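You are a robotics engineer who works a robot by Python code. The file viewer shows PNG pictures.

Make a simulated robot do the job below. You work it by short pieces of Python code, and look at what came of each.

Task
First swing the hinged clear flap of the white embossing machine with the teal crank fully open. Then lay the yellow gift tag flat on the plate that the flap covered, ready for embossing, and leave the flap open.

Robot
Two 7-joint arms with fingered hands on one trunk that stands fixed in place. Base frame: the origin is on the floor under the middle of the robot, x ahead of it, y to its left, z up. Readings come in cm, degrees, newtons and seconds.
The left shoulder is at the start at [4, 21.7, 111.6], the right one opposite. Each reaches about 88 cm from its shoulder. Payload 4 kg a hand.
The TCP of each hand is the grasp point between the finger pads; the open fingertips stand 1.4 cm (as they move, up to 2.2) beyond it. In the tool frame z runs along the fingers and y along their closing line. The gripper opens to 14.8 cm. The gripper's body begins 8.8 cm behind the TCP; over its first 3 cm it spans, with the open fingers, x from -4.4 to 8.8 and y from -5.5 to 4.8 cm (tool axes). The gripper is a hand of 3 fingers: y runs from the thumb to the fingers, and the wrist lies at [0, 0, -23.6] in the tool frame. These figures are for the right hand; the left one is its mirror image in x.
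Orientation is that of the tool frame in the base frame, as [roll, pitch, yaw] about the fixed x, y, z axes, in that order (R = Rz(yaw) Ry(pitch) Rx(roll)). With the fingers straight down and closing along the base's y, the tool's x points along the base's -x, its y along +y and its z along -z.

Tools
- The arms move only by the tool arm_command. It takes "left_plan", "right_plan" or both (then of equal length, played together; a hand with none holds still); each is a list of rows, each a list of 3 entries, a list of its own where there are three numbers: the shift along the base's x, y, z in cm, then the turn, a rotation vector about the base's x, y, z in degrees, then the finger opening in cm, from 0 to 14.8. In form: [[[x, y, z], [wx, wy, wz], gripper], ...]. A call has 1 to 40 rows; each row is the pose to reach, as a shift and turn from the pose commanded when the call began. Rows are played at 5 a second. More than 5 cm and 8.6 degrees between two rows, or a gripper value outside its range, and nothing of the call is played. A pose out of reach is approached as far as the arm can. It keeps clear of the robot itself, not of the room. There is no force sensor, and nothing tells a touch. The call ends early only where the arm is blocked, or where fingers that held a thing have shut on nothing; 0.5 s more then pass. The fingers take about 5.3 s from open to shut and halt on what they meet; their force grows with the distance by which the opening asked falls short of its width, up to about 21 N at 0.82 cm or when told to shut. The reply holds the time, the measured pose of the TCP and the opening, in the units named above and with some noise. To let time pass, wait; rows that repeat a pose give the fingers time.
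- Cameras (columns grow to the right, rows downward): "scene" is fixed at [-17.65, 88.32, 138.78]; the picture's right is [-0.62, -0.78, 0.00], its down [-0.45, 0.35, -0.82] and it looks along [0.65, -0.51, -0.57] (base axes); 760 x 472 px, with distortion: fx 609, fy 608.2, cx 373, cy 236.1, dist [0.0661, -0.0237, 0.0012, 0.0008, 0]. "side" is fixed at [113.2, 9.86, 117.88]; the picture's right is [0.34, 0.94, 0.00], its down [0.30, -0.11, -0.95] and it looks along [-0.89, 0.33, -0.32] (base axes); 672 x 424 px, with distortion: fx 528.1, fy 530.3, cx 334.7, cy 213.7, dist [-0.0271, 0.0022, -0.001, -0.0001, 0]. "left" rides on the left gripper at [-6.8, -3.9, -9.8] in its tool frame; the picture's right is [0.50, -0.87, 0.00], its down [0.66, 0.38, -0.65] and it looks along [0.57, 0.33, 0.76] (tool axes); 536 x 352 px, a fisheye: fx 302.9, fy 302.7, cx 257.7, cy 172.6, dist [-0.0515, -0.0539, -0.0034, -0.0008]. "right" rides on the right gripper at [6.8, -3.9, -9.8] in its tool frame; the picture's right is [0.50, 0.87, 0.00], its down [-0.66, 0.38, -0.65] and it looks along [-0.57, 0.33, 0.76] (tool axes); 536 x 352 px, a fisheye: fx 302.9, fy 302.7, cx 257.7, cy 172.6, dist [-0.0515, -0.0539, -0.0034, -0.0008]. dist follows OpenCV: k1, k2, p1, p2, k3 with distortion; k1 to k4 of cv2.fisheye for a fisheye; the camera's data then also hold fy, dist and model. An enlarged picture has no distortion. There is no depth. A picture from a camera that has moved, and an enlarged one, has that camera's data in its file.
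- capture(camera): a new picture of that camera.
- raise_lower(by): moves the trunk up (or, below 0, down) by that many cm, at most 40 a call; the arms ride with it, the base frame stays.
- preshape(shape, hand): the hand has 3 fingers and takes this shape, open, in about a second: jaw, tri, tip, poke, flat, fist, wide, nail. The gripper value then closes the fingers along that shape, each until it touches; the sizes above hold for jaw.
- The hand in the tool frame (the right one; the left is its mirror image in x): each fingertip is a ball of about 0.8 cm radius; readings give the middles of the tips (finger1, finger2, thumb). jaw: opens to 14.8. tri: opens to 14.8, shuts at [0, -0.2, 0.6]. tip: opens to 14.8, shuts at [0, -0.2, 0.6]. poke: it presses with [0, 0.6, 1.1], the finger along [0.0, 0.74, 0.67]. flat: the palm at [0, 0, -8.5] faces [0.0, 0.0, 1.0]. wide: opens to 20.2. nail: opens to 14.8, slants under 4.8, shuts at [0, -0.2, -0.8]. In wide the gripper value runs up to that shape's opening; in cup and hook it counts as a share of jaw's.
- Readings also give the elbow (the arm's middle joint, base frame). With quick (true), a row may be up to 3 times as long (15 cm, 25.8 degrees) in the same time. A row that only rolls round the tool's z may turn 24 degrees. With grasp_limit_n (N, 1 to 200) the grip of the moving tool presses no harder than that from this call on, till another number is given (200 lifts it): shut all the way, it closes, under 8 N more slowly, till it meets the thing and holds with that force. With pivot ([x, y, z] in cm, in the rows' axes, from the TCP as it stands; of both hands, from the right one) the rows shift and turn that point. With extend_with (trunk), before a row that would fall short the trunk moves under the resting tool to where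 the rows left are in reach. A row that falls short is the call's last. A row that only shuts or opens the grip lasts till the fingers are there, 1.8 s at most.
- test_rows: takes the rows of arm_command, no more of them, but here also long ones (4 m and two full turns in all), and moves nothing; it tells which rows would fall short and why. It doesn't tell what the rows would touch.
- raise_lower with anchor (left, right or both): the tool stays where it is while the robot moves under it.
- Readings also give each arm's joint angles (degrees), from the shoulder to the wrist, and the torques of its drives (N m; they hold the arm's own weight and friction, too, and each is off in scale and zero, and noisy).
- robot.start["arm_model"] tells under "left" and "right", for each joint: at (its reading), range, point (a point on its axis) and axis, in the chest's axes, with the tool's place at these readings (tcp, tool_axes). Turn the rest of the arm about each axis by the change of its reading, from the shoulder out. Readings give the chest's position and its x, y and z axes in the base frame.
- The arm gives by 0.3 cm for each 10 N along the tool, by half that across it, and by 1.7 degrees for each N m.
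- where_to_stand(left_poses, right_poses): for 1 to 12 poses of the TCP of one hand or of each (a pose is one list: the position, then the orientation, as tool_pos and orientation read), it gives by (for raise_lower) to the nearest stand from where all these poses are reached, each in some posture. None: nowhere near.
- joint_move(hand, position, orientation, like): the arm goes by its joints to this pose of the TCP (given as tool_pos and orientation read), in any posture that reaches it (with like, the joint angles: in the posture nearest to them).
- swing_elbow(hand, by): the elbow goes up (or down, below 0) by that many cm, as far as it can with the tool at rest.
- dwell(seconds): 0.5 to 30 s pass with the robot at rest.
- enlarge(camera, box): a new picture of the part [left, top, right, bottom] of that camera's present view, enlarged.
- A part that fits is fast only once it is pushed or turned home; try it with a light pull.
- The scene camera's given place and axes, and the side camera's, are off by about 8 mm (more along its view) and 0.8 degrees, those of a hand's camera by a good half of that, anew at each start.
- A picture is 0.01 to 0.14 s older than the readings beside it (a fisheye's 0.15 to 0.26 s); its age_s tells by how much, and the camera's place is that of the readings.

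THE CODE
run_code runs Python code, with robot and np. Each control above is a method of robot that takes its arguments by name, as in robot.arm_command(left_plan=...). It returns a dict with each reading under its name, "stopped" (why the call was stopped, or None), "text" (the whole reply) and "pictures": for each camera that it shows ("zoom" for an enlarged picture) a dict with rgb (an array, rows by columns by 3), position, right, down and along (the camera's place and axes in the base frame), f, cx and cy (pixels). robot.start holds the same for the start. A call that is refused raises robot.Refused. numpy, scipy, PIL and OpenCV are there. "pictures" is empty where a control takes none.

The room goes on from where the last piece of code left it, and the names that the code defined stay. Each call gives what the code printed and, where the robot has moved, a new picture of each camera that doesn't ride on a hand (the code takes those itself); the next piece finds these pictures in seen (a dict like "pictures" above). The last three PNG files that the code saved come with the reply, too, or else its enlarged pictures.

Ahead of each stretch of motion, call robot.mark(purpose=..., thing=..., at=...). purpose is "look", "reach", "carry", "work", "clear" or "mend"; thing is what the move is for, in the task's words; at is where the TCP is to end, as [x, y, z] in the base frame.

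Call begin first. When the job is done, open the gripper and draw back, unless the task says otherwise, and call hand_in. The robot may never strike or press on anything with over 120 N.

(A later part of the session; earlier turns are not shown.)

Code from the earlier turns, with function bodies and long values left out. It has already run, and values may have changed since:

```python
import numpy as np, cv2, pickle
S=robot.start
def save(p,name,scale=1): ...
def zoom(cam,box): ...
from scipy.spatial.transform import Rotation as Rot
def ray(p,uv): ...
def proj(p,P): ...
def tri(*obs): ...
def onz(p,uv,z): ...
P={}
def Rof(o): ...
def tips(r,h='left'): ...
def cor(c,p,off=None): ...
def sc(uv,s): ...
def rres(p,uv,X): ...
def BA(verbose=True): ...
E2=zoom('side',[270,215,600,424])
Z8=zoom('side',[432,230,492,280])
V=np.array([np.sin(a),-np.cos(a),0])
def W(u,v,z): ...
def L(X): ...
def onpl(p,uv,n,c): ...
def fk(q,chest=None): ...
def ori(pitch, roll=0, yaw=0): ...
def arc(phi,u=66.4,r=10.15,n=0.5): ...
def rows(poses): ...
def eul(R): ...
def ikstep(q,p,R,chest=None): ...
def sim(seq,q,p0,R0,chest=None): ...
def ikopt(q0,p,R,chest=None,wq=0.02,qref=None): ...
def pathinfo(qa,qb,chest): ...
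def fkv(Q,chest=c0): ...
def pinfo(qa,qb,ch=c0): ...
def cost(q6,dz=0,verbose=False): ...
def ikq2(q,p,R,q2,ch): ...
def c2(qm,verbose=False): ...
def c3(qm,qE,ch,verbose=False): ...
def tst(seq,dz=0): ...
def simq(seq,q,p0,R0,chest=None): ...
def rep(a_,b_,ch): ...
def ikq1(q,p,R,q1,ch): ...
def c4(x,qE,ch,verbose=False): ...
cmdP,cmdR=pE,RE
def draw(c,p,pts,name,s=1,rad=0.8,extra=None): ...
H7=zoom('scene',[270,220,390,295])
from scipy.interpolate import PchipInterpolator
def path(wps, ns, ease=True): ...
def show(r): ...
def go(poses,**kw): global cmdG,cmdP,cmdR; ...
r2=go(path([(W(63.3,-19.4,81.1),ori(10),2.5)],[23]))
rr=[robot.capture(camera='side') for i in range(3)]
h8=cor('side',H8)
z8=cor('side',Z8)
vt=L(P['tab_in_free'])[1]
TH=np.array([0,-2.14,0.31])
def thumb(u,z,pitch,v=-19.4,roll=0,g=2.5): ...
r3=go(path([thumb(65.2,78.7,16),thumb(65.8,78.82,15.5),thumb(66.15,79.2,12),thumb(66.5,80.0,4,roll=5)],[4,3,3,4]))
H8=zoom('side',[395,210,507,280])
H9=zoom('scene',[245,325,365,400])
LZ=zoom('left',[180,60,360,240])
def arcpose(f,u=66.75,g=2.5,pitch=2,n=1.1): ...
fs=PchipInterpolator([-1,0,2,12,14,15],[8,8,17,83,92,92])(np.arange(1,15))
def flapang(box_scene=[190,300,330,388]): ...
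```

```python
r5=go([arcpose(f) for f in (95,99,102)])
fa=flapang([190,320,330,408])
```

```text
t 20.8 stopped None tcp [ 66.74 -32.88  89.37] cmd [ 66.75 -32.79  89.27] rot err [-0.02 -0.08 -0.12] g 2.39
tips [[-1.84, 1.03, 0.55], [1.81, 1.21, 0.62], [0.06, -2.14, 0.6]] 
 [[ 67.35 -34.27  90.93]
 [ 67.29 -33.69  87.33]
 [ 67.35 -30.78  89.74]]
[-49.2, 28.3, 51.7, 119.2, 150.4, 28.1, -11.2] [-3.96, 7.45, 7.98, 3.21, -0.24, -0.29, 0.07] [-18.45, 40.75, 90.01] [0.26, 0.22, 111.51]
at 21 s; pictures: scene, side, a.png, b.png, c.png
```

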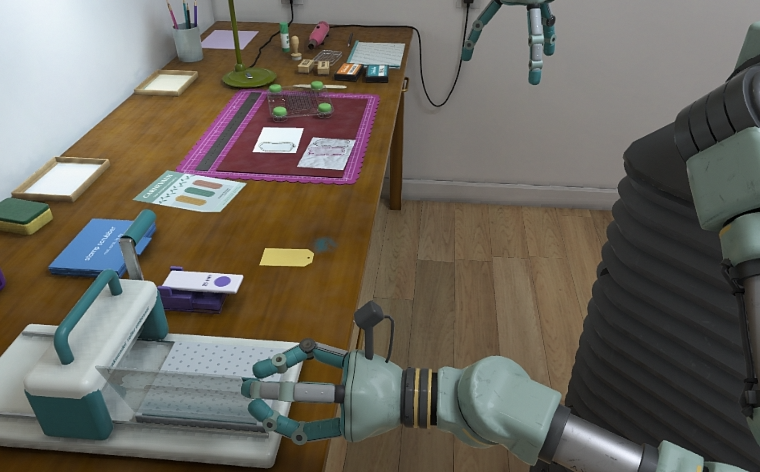

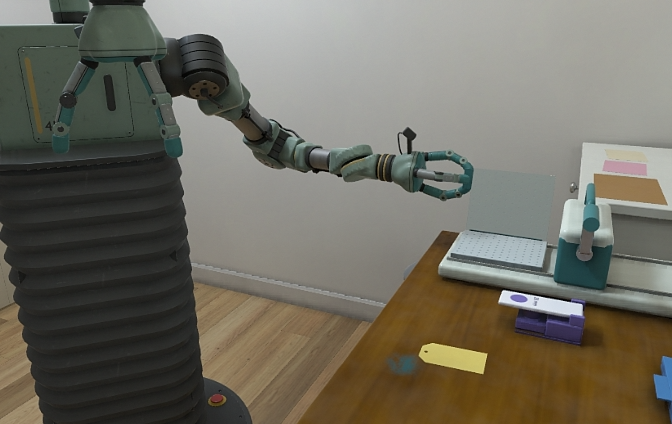

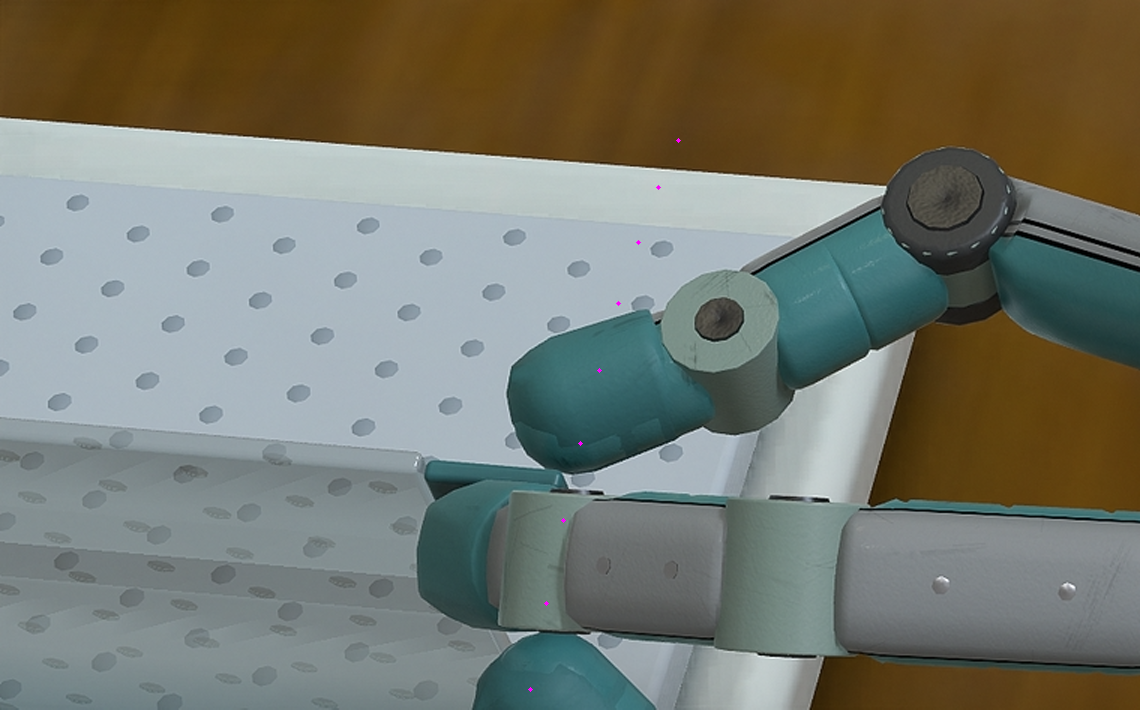

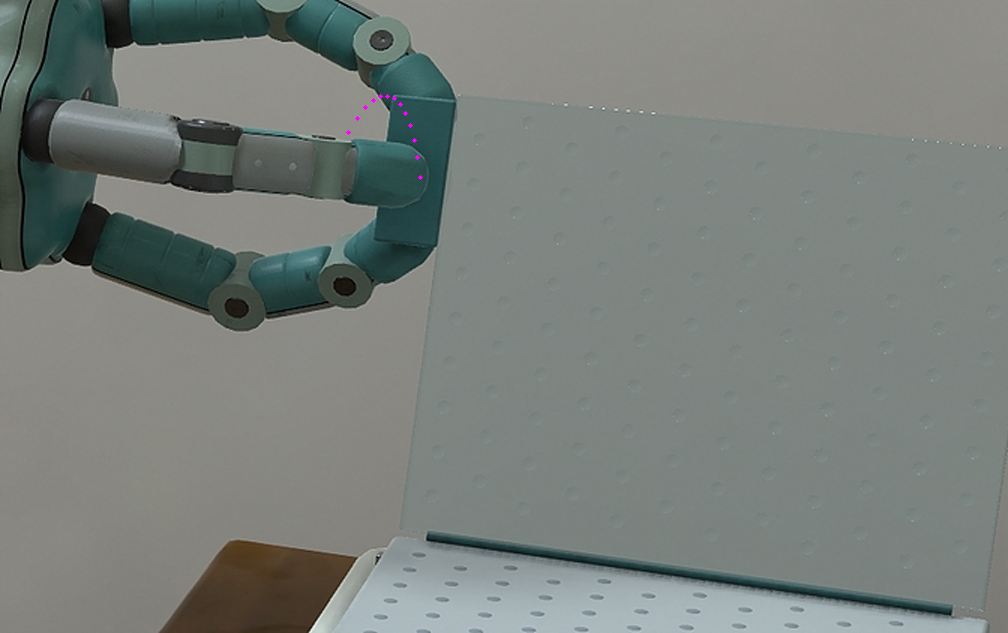

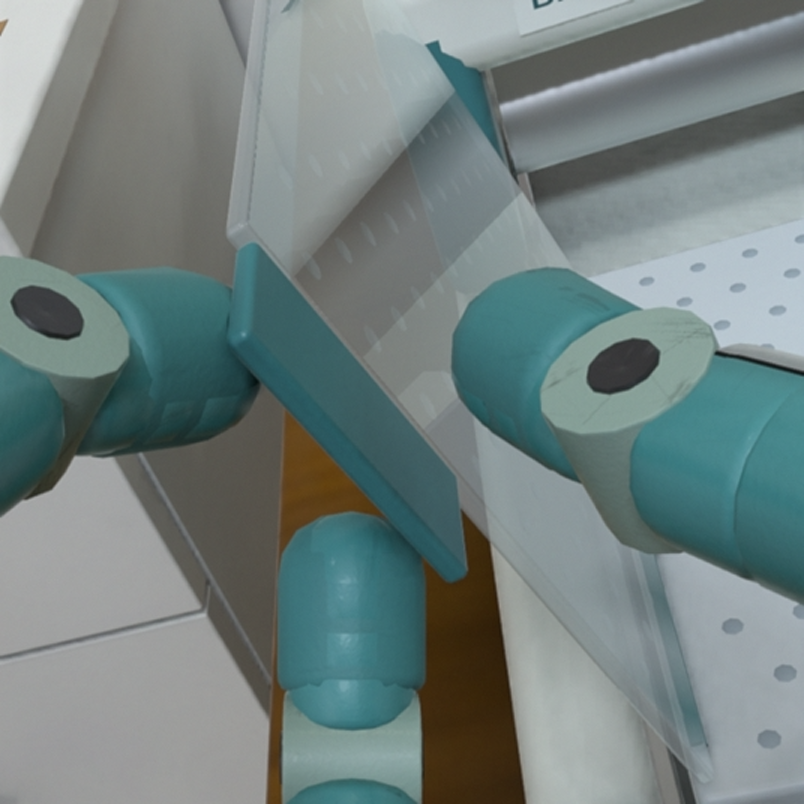

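```python
def lower(f,g,rad=11.6,u=66.7):
    rr=0.8+g/2
    f1=arc(f,u,rad,1.0);R=ori(2,f-5.5)
    return (f1-R@np.array([-.866*rr,.5*rr,0]),R,g)
print(L(lower(107.5,2.5,12.1)[0]),L(cmdP))
k=np.arange(1,8)/7
r6=go([lower(107.5+16.5*t,2.5+2.5*t,12.1-.5*t) for t in k])
fa=flapang([190,350,330,438])
```

```text
[ 66.65 -32.83  89.34] [ 66.75 -32.79  89.27]
t 22.5 stopped None tcp [ 66.61 -34.06  86.87] cmd [ 66.64 -34.11  86.95] rot err [-0.12 -0.25  0.13] g 4.8
tips [[-2.84, 1.65, 0.67], [2.81, 1.55, 0.63], [-0.06, -3.27, 0.58]] 
 [[ 67.34 -36.87  88.55]
 [ 67.11 -34.07  83.64]
 [ 67.26 -31.22  88.46]]
[-47.5, 26.4, 50.9, 114.8, 146.9, 22.8, 9.7] [-4.14, 7.7, 7.67, 3.4, -0.17, -0.09, 0.05] [-18.27, 39.86, 88.82] [0.22, 0.24, 111.68]
at 23 s; pictures: scene, side, a.png, b.png, c.png
```

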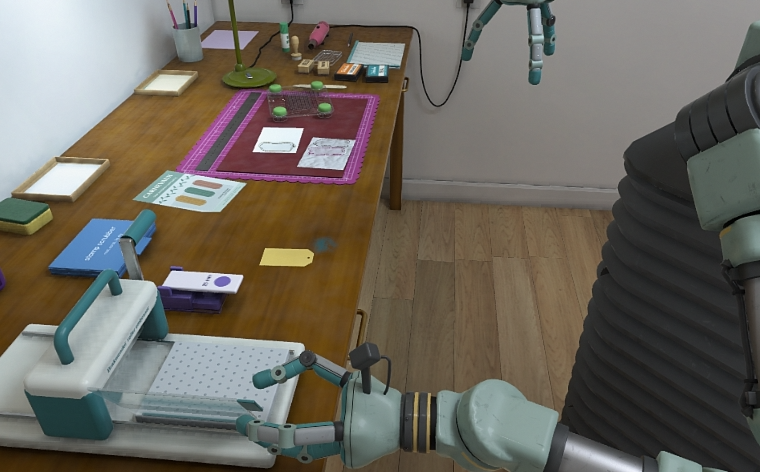

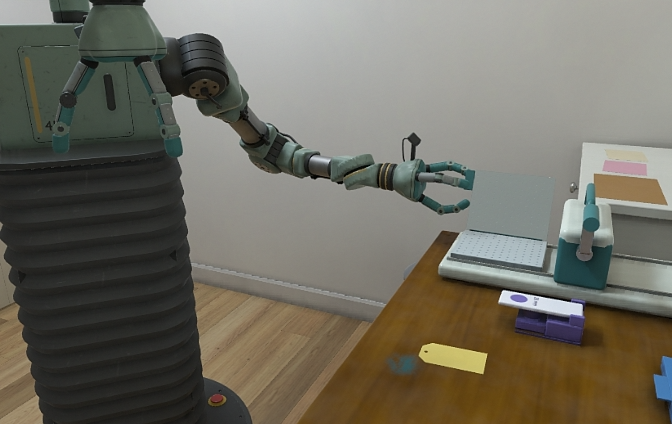

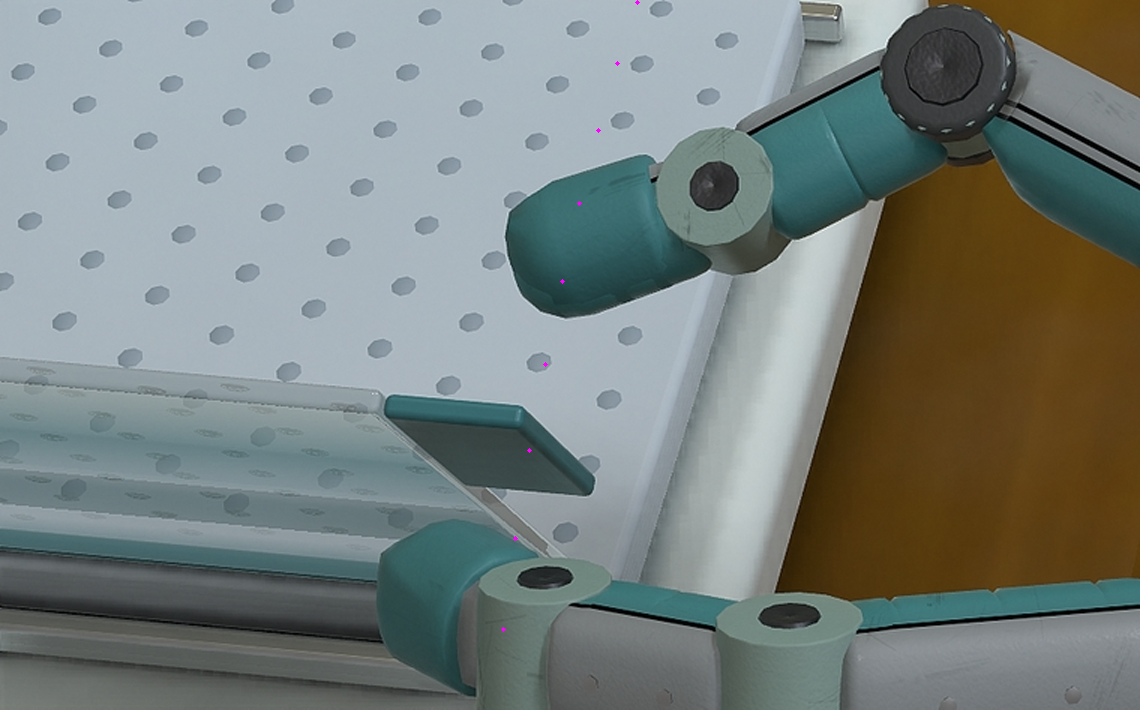

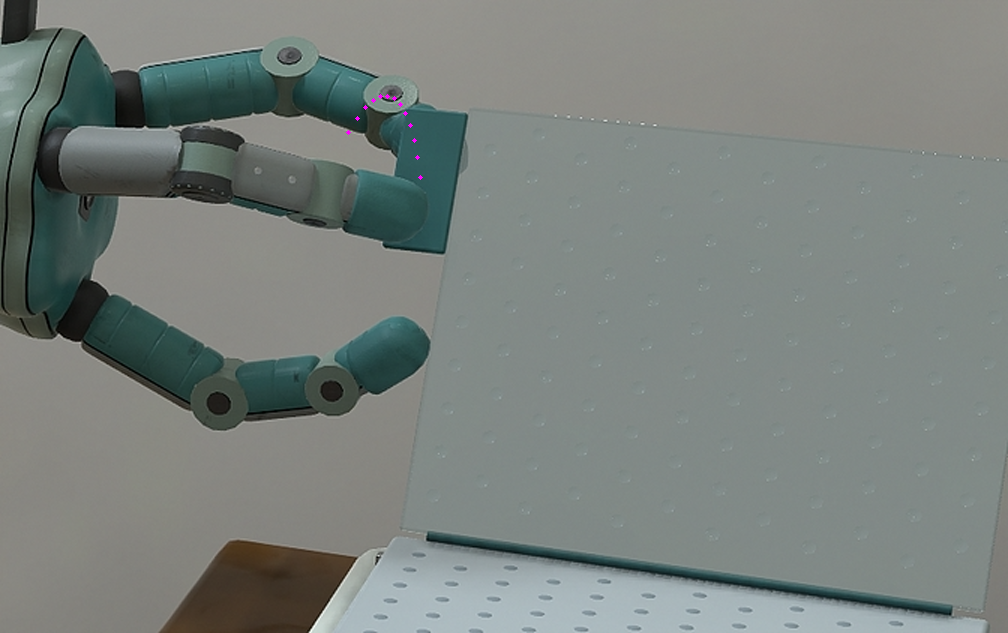

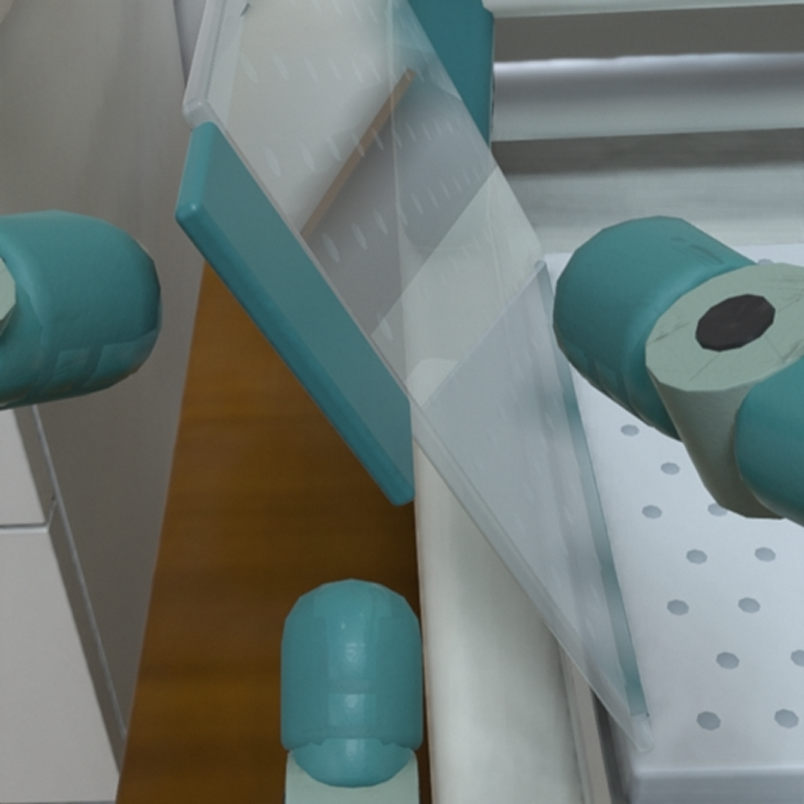

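```python
for k in P:
    if k[:3]=='tag' or k=='hole': print(k,L(P[k]))
ZT=P['tagA'][2]
print(L([onz(cor('side',E2),sc(uv,1.5),ZT-0.1) for uv in [(83,631),(356,266),(519,48)]]))
print(L([onz(cor('scene',H7),sc(uv,1.5),ZT-0.1) for uv in [(978,2),(835,705)]]))
def rest(vp=9,pit=45,pp=22):
    return [(W(63,-33,87),ori(4,122),4),(W(63,-18,84),ori(12,160),3),(W(68,-3,83),ori(30,180),2),(W(75.3,8.9,78.6),ori(pit,180),2),(W(63.3,vp,77.2),ori(pit,180),2),(W(58,vp,78.8),ori(25,180),2),(W(56,vp,76.5),ori(10,180),2),(W(56,vp,75),ori(3,180),2),(W(59,vp,75),ori(3,180),2),(W(60,vp-2,81),ori(5,180),2),(W(66,-10,85),ori(10,180),2),(W(72.5,-23,82),ori(pp,180),2),(W(72.5,-23,84),ori(30,180),2),(W(60,-23,90),ori(15,180),2)]
for vp in (9,6,3):
    for pit in (45,55):
        print(vp,pit,tst(rest(vp,pit))['text'].split('\n')[0])
sim(rest(),r6['left_joint angles'],cmdP,cmdR)
```

```text
tagA [79.06 11.18 75.2 ]
tagB [78.77  6.22 75.19]
tagC [71.    6.67 75.19]
tagD [69.89  7.94 75.19]
tagE [70.04 10.51 75.19]
tagF [71.29 11.65 75.19]
hole [70.75  9.19 75.19]
[[ 60.94  29.48  75.1 ]
 [ 61.1   -1.86  75.1 ]
 [ 61.29 -38.44  75.1 ]]
[[60.71 22.48 75.1 ]
 [60.81  0.19 75.1 ]]
9 45 left hand would fall short: row 14 (row 14: joint 4 at its end (1 is at the shoulder); short by 0.6 cm and 1.0 degrees; the last pose is in reach with the trunk moved by 5.0 cm; with extend_with the robot looks for a place from which the rows are in reach)
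9 55 left hand would fall short: row 14 (row 14: joint 4 at its end (1 is at the shoulder); short by 0.5 cm and 0.0 degrees; the last pose is in reach with the trunk moved by 5.0 cm; with extend_with the robot looks for a place from which the rows are in reach)
6 45 left hand would fall short: row 14 (row 14: joint 4 at its end (1 is at the shoulder); short by 0.6 cm and 1.0 degrees; the last pose is in reach with the trunk moved by 5.0 cm; with extend_with the robot looks for a place from which the rows are in reach)
6 55 left hand would fall short: row 14 (row 14: joint 4 at its end (1 is at the shoulder); short by 0.5 cm and 0.0 degrees; the last pose is in reach with the trunk moved by 5.0 cm; with extend_with the robot looks for a place from which the rows are in reach)
3 45 left hand would fall short: row 14 (row 14: joint 4 at its end (1 is at the shoulder); short by 0.5 cm and 0.0 degrees; the last pose is in reach with the trunk moved by 5.0 cm; with extend_with the robot looks for a place from which the rows are in reach)
3 55 left hand would fall short: row 14 (row 14: joint 4 at its end (1 is at the shoulder); short by 0.5 cm and 0.0 degrees; the last pose is in reach with the trunk moved by 5.0 cm; with extend_with the robot looks for a place from which the rows are in reach)
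[ 63. -33.  87.] [-51.  23.  50. 122. 148.  26.  10.] 0.0 elbow [-20.  38.  90.] wrist [ 4. 51. 89.]
[ 63. -18.  84.] [-29.  18.  34. 134. 149.  57.   9.] 0.0 elbow [-11.  35.  81.] wrist [15. 41. 89.]
[68. -3. 83.] [  5.  17.  18. 127. 135. 100.  -3.] 0.0 elbow [10. 33. 77.] wrist [31. 36. 95.]
[75.3  8.9 78.6] [ 28.  14.   9.  94. 132. 104.  -4.] 0.0 elbow [23. 31. 82.] wrist [48. 36. 95.]
[63.3  9.  77.2] [ 16.   7.   3. 116. 118. 118.  -8.] 0.0 elbow [16. 27. 78.] wrist [39. 27. 94.]
[58.   9.  78.8] [  2.   4.  -8. 124. 107.  96.  14.] 0.0 elbow [ 8. 24. 75.] wrist [32. 20. 89.]
[56.   9.  76.5] [ -6.   6. -15. 115.  91.  80.  43.] 0.0 elbow [ 3. 25. 75.] wrist [29. 17. 81.]
[56.  9. 75.] [ -6.   8. -18. 107.  81.  78.  58.] 0.0 elbow [ 3. 26. 75.] wrist [29. 17. 76.]
[59.  9. 75.] [ -3.  10. -17. 104.  85.  77.  58.] 0.0 elbow [ 5. 27. 75.] wrist [31. 19. 76.]
[60.  7. 81.] [ -3.  12. -12. 118.  95.  79.  42.] 0.0 elbow [ 5. 29. 76.] wrist [31. 21. 83.]
[ 66. -10.  85.] [-21.  37.   9. 130. 125.  81.  45.] 0.0 elbow [-4. 44. 84.] wrist [23. 37. 89.]
[ 72.5 -23.   82. ] [-42.  51.  31. 116. 158.  59.  59.] 0.0 elbow [-9. 51. 94.] wrist [19. 52. 91.]
[ 72.5 -23.   84. ] [-66.  68.  44. 118. 164.  64.  73.] 0.092 elbow [ -6.  56. 105.] wrist [20. 53. 96.]
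[ 60. -23.  90.] [-66.  46.  40. 144. 138.  76.  66.] 0.012 elbow [-17.  49. 100.] wrist [10. 43. 96.]
at 23 s; pictures: scene, side
```

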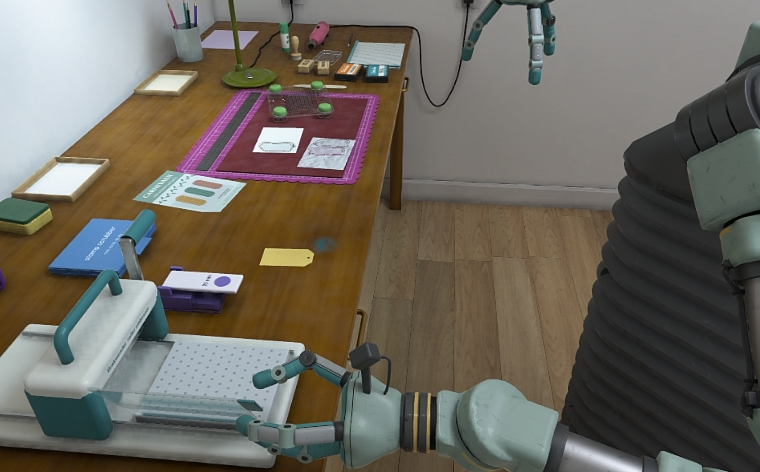

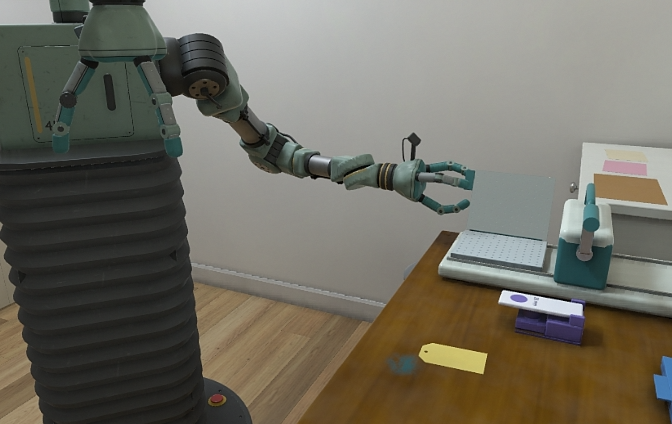

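```python
def fing(u,v,z,pitch,g=2.0,yaw=3.3):
    R=ori(pitch,180,yaw);return (W(u,v,z)-R@np.array([0,.5*(.8+g/2),.6]),R,g)
ps=path([(W(63.2,-33.6,86.9),ori(3,121),4.8),(W(63,-18,84),ori(12,160),3),(W(68,-2,82.5),ori(30,180,2),2),fing(75.2,8.92,ZT+.8+1.2,46)],[4,6,6,7])
def chk(ps):
    Ps=np.array([cmdP]+[p[0] for p in ps]);Rs=np.array([cmdR]+[p[1] for p in ps])
    print('max step',np.linalg.norm(np.diff(Ps,axis=0),axis=1).max(),np.degrees(Rot.from_matrix(Rs[1:]@Rs[:-1].transpose(0,2,1)).magnitude()).max())
chk(ps)
robot.mark(purpose='reach',thing='yellow gift tag',at=list(map(float,fing(75.2,8.92,ZT+.8,46)[0])))
r7=go(ps)
def look(r,c,ws=130,wd=140,lb=[130,20,400,290],extra=None):
    out=[]
    for cam,w,asp,nm in (('scene',ws,472/760,'a.png'),('side',wd,424/672,'b.png')):
        uv=proj(cor(cam,S['pictures'][cam]),c)[0];Hh,Ww=S['pictures'][cam]['rgb'].shape[:2]
        x0=int(np.clip(uv[0]-w/2,0,Ww-w));y0=int(np.clip(uv[1]-w*asp/2,0,Hh-w*asp-1))
        p=zoom(cam,[x0,y0,x0+w,y0+int(w*asp)]);draw(cam,p,tips(r),nm,1.5,extra=extra);out.append(p)
    p=zoom('left',lb);draw('left',p,tips(r),'c.png',2,extra=extra);out.append(p)
    return out
TAG=[P[k] for k in ('tagA','tagB','tagC','tagD','tagE','tagF','hole')]
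K7=look(r7,W(73,9,77),extra=TAG)
```

```text
max step 3.254234738177254 8.659449071862172
Traceback (most recent call last):
  File "code34", line 10, in <module>
    r7=go(ps)
  File "code27", line 20, in go
    r=robot.arm_command(left_plan=rows(poses),**kw)
Refused: row 8 steps farther than a row can; nothing moved
at 23 s; pictures: scene, side
```

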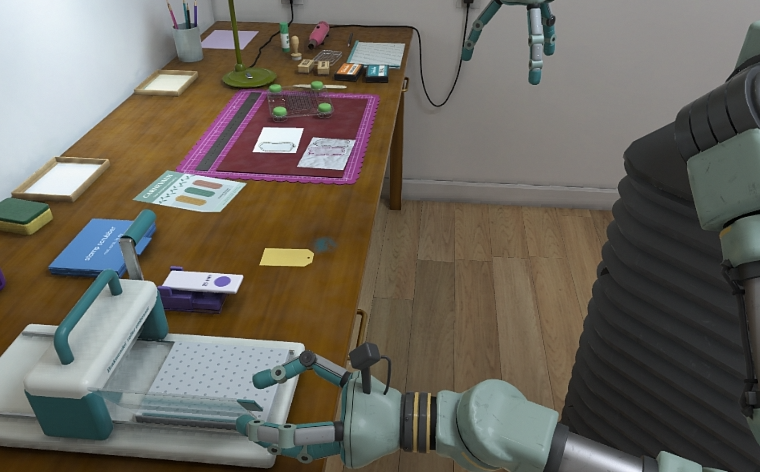

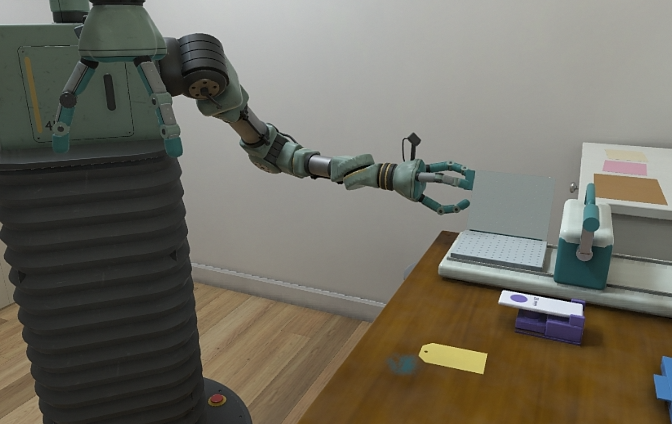

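```python
def look(r,c,ws=130,wd=140,lb=[130,20,400,290],extra=None):
    out=[]
    for cam,w,asp,nm in (('scene',ws,472/760,'a.png'),('side',wd,424/672,'b.png')):
        uv=proj(cor(cam,S['pictures'][cam]),c)[0];Hh,Ww=S['pictures'][cam]['rgb'].shape[:2]
        x0=int(np.clip(uv[0]-w/2,0,Ww-w));y0=int(np.clip(uv[1]-w*asp/2,0,Hh-w*asp-1))
        p=zoom(cam,[x0,y0,x0+w,y0+int(w*asp)]);draw(cam,p,tips(r),nm,1.5,extra=extra);out.append(p)
    p=zoom('left',lb);draw('left',p,tips(r),'c.png',2,extra=extra);out.append(p)
    return out
TAG=[P[k] for k in ('tagA','tagB','tagC','tagD','tagE','tagF','hole')]
ps=path([(W(63.2,-33.6,86.9),ori(3,121),4.8),(W(63,-18,84),ori(12,155),3),(W(68,-2,82.5),ori(30,178,2),2),fing(75.2,8.92,ZT+.8+1.2,46)],[4,7,6,7]);chk(ps)
r7=go(ps)
K7=look(r7,W(73,9,77),extra=TAG)
```

```text
max step 3.0609922072100124 6.325262961974576
t 27.7 stopped None tcp [75.4   8.84 78.3 ] cmd [75.43  8.91 78.25] rot err [0.31 0.18 0.1 ] g 2.08
tips [[-1.51, 0.94, 0.55], [1.45, 0.93, 0.61], [-0.01, -1.76, 0.63]] 
 [[75.02  7.34 77.26]
 [75.24 10.29 77.21]
 [77.09  8.73 79.08]]
[29.6, 12.1, 10.3, 93.7, 127.6, 105.9, -3.5] [13.31, 4.4, 0.3, 4.36, -0.17, -0.51, 0.02] [24.1, 29.58, 81.98] [0.47, 0.23, 111.53]
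scene [457.1 397.9]
scene [480.2 312.8]
scene [361.2 275.4]
side [631.6 286.5]
side [610.5 370.7]
side [733.6 264.8]
left [368.8 508.1]
left [487.6 653.4]
left [612.2 501.9]
at 28 s; pictures: scene, side, a.png, b.png, c.png
```

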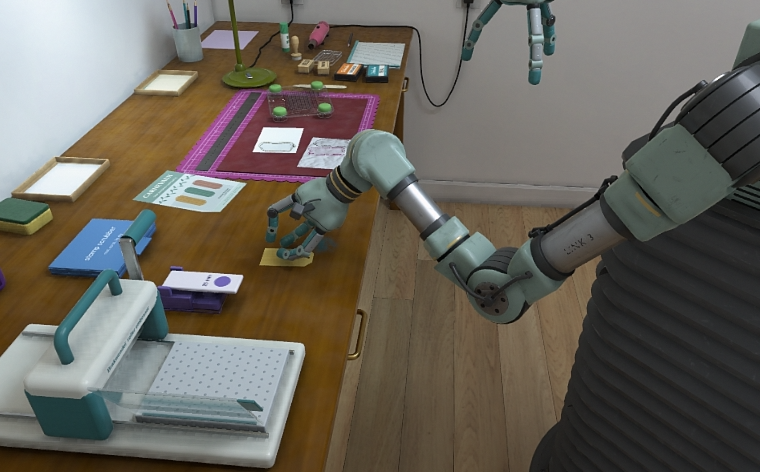

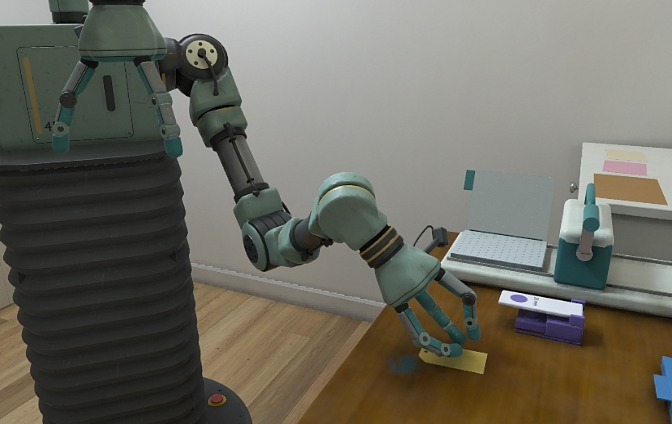

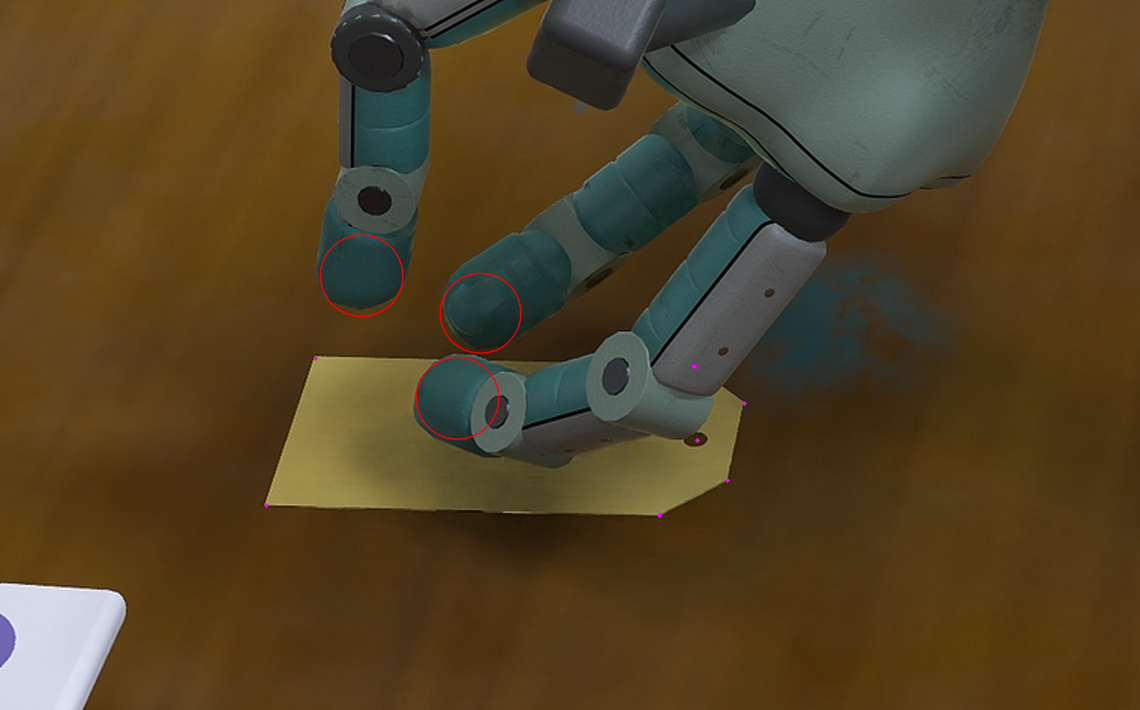

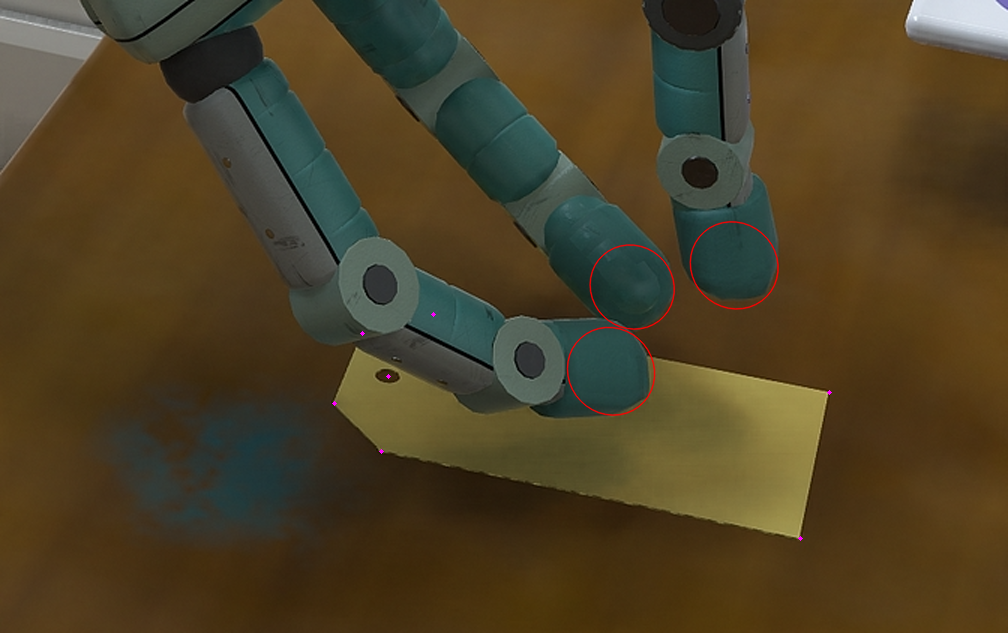

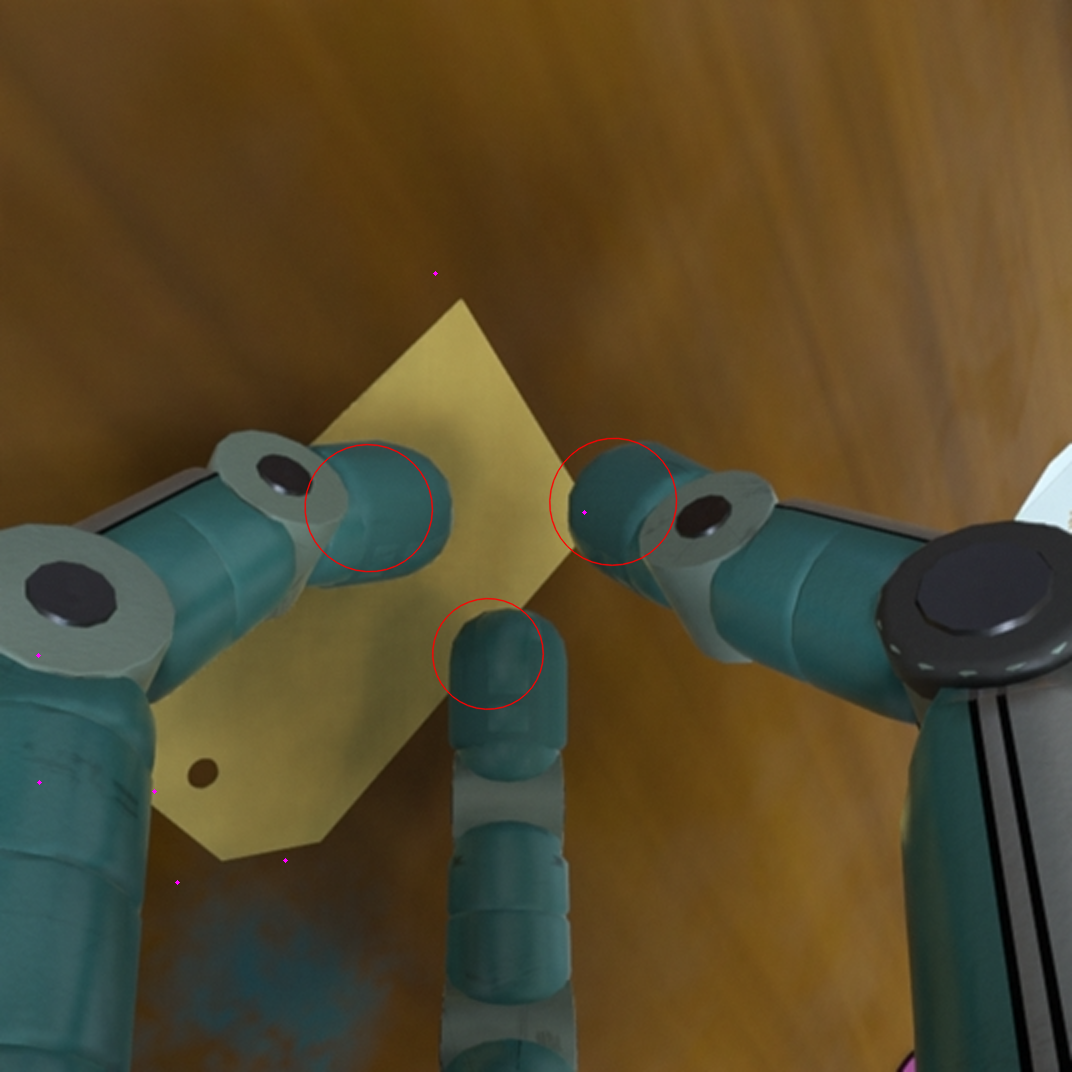

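```python
ZS=ZT+.8-.2
robot.mark(purpose='work',thing='yellow gift tag',at=list(map(float,fing(63.0,8.92,ZS,48)[0])))
r8=go(path([fing(75.2,8.92,ZS,48),fing(73.7,8.92,ZS,48)],[5,3]))
K8=look(r8,W(72,9,77),extra=TAG)
```

```text
t 29.9 stopped None tcp [74.    8.85 76.81] cmd [73.97  8.9  76.84] rot err [ 0.1  -0.01 -0.  ] g 2.01
tips [[-1.51, 0.73, 0.63], [1.55, 0.82, 0.52], [-0.01, -1.76, 0.63]] 
 [[73.79  7.34 75.86]
 [73.83 10.41 75.87]
 [75.73  8.74 77.52]]
[28.1, 11.2, 10.5, 94.9, 127.2, 107.8, -4.2] [12.01, 3.46, -0.32, 4.0, -0.05, 0.0, -0.07] [23.45, 29.36, 81.69] [0.43, 0.21, 111.53]
scene [471.5 449.7]
scene [503.  358.4]
scene [384.  334.4]
side [615.  348.8]
side [580.7 431.4]
side [705.  334.5]
left [391.  500.7]
left [502.9 659.8]
left [616.5 504.5]
at 30 s; pictures: scene, side, a.png, b.png, c.png
```

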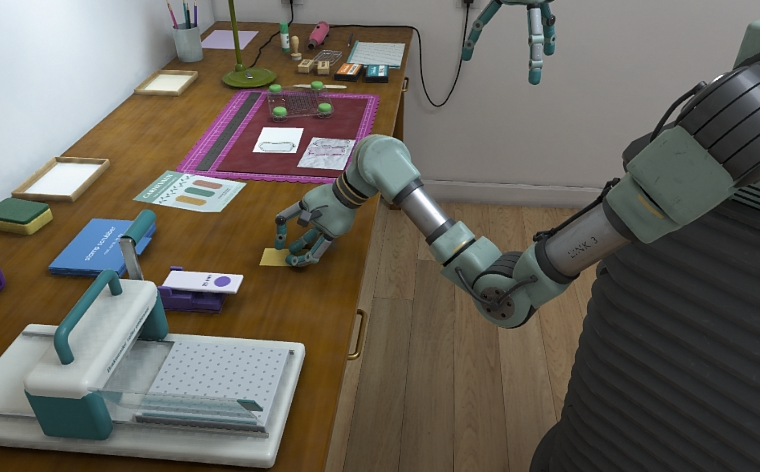

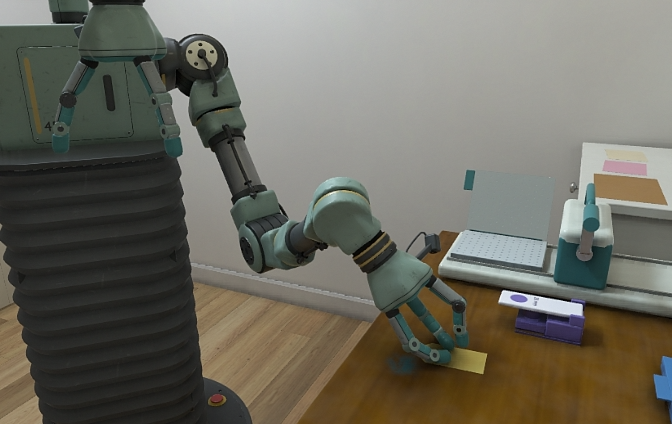

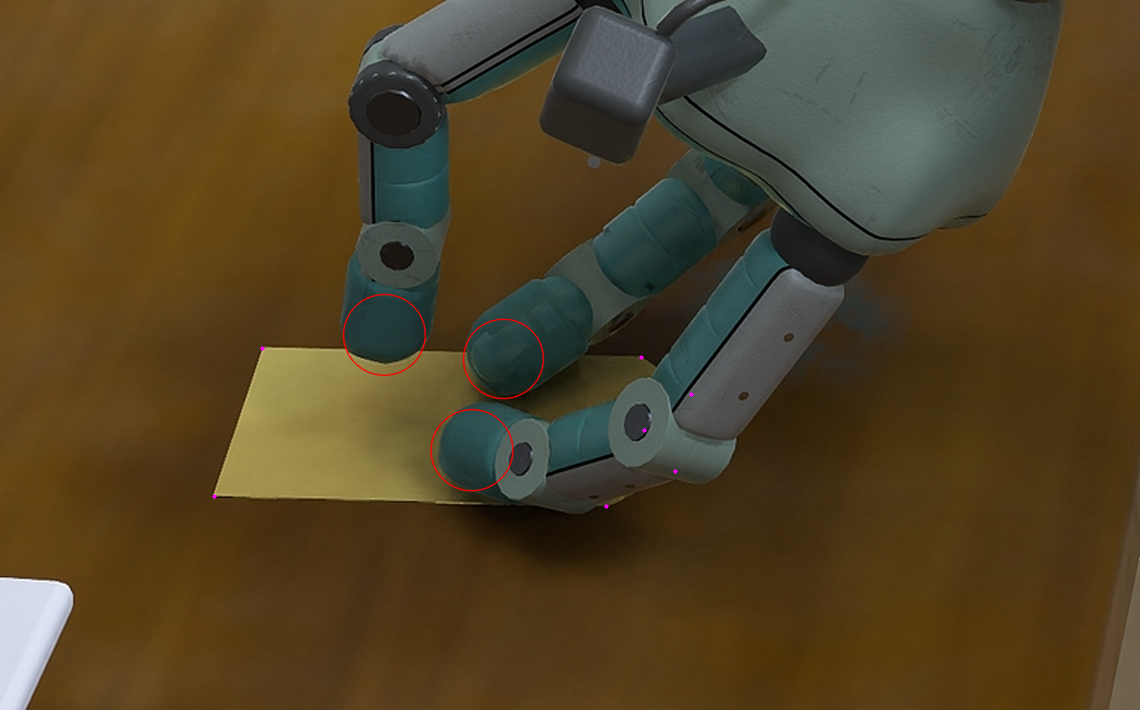

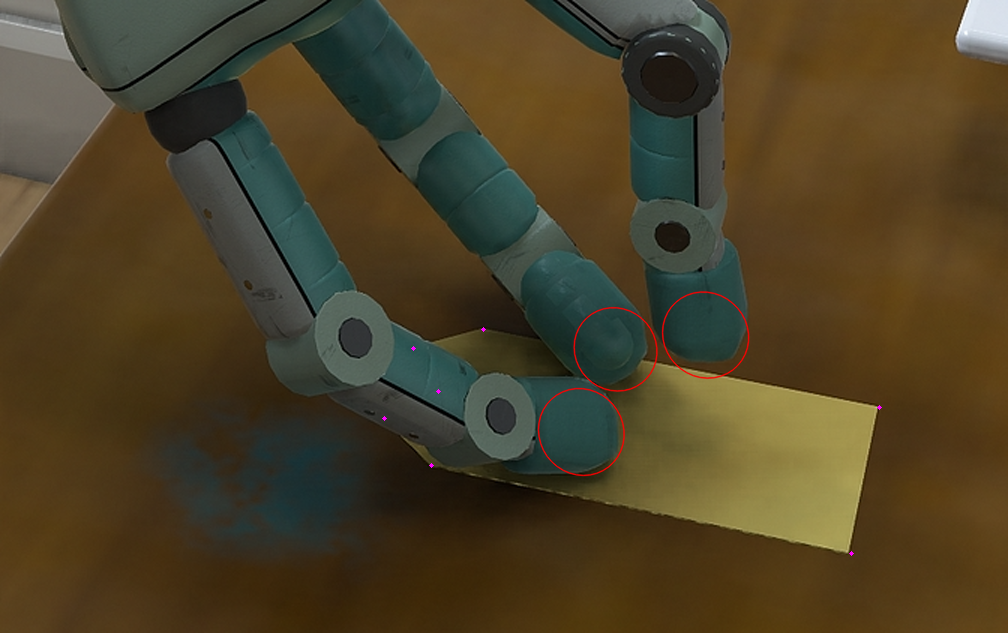

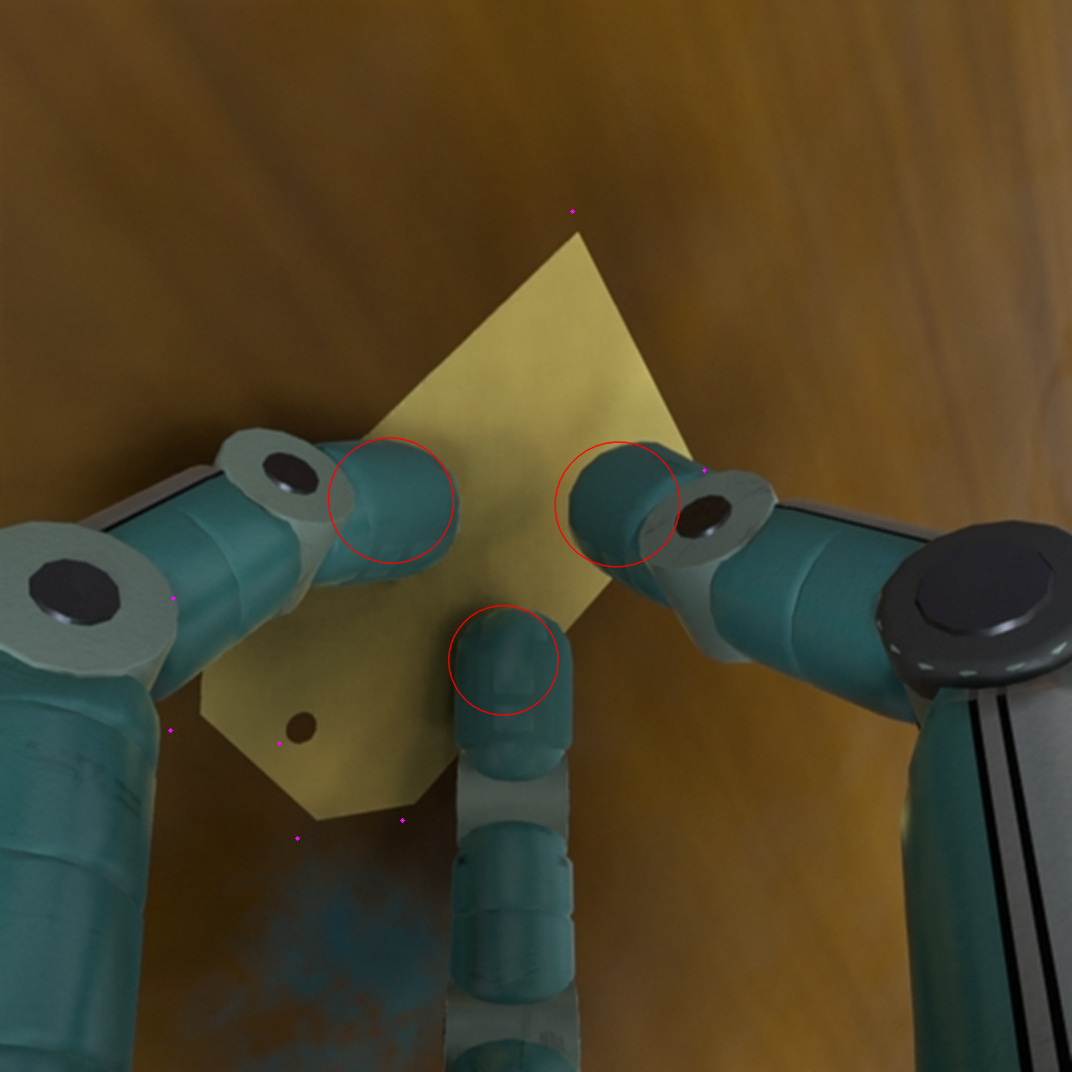

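```python
def toolray(c,p,uv,mirror=False):
    o,d=ray(cor(c,p),uv);o=cmdR.T@(o-cmdP);d=cmdR.T@d
    if mirror: o=o*[-1,1,1];d=d*[-1,1,1]
    return o,d
def meet(rs):
    A=np.zeros((3,3));b=np.zeros(3)
    for o,d in rs:
        M=np.eye(3)-np.outer(d,d);A+=M;b+=M@o
    X=np.linalg.solve(A,b);return X,[round(float(np.linalg.norm(np.cross(X-o,d))),2) for o,d in rs]
ax=np.array([.5,.866,0]);rd=np.array([-.866,.5,0])
for nm,a_,b_,c_ in (('distal',(522,458),(501,414),(291,473)),('mid',(637,421),(355,337),(74,592))):
    X,e_=meet([toolray('scene',K8[0],sc(a_,1.5)),toolray('side',K8[1],sc(b_,1.5),True),toolray('left',K8[2],sc(c_,2))])
    X2,e2=meet([toolray('scene',K8[0],sc(a_,1.5)),toolray('side',K8[1],sc(b_,1.5),True)])
    for Y in (X,X2):
        C=Y-ax*(Y@ax);print(nm,Y,e_,'half width',Y@ax,'radial',Y@rd,'centre world',L(cmdP+cmdR@C),'axis',L(cmdR@ax))
a_=zoom('side',[405,335,465,375]);save(a_,'a.png',2)
b_=zoom('scene',[275,240,330,275]);save(b_,'b.png',2)
c_=zoom('right',[350,150,420,215]);save(c_,'c.png',2)
```

```text
distal [-3.29  0.85 -1.1 ] [0.12, 0.1, 0.2] half width -0.9097304663647997 radial 3.275243007291006 centre world [71.85  6.19 76.57] axis [-0.61  0.54 -0.58]
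distal [-3.4   0.9  -1.19] [0.12, 0.1, 0.2] half width -0.9181487427079129 radial 3.392169234965287 centre world [71.75  6.09 76.59] axis [-0.61  0.54 -0.58]
mid [-4.44  1.52 -4.07] [0.12, 0.19, 0.3] half width -0.9082051940308855 radial 4.604458647332421 centre world [69.31  5.18 78.33] axis [-0.61  0.54 -0.58]
mid [-4.7   1.52 -4.29] [0.12, 0.19, 0.3] half width -1.034531328804707 radial 4.824106676891239 centre world [69.07  5.   78.42] axis [-0.61  0.54 -0.58]
at 30 s; pictures: a.png, b.png, c.png
```

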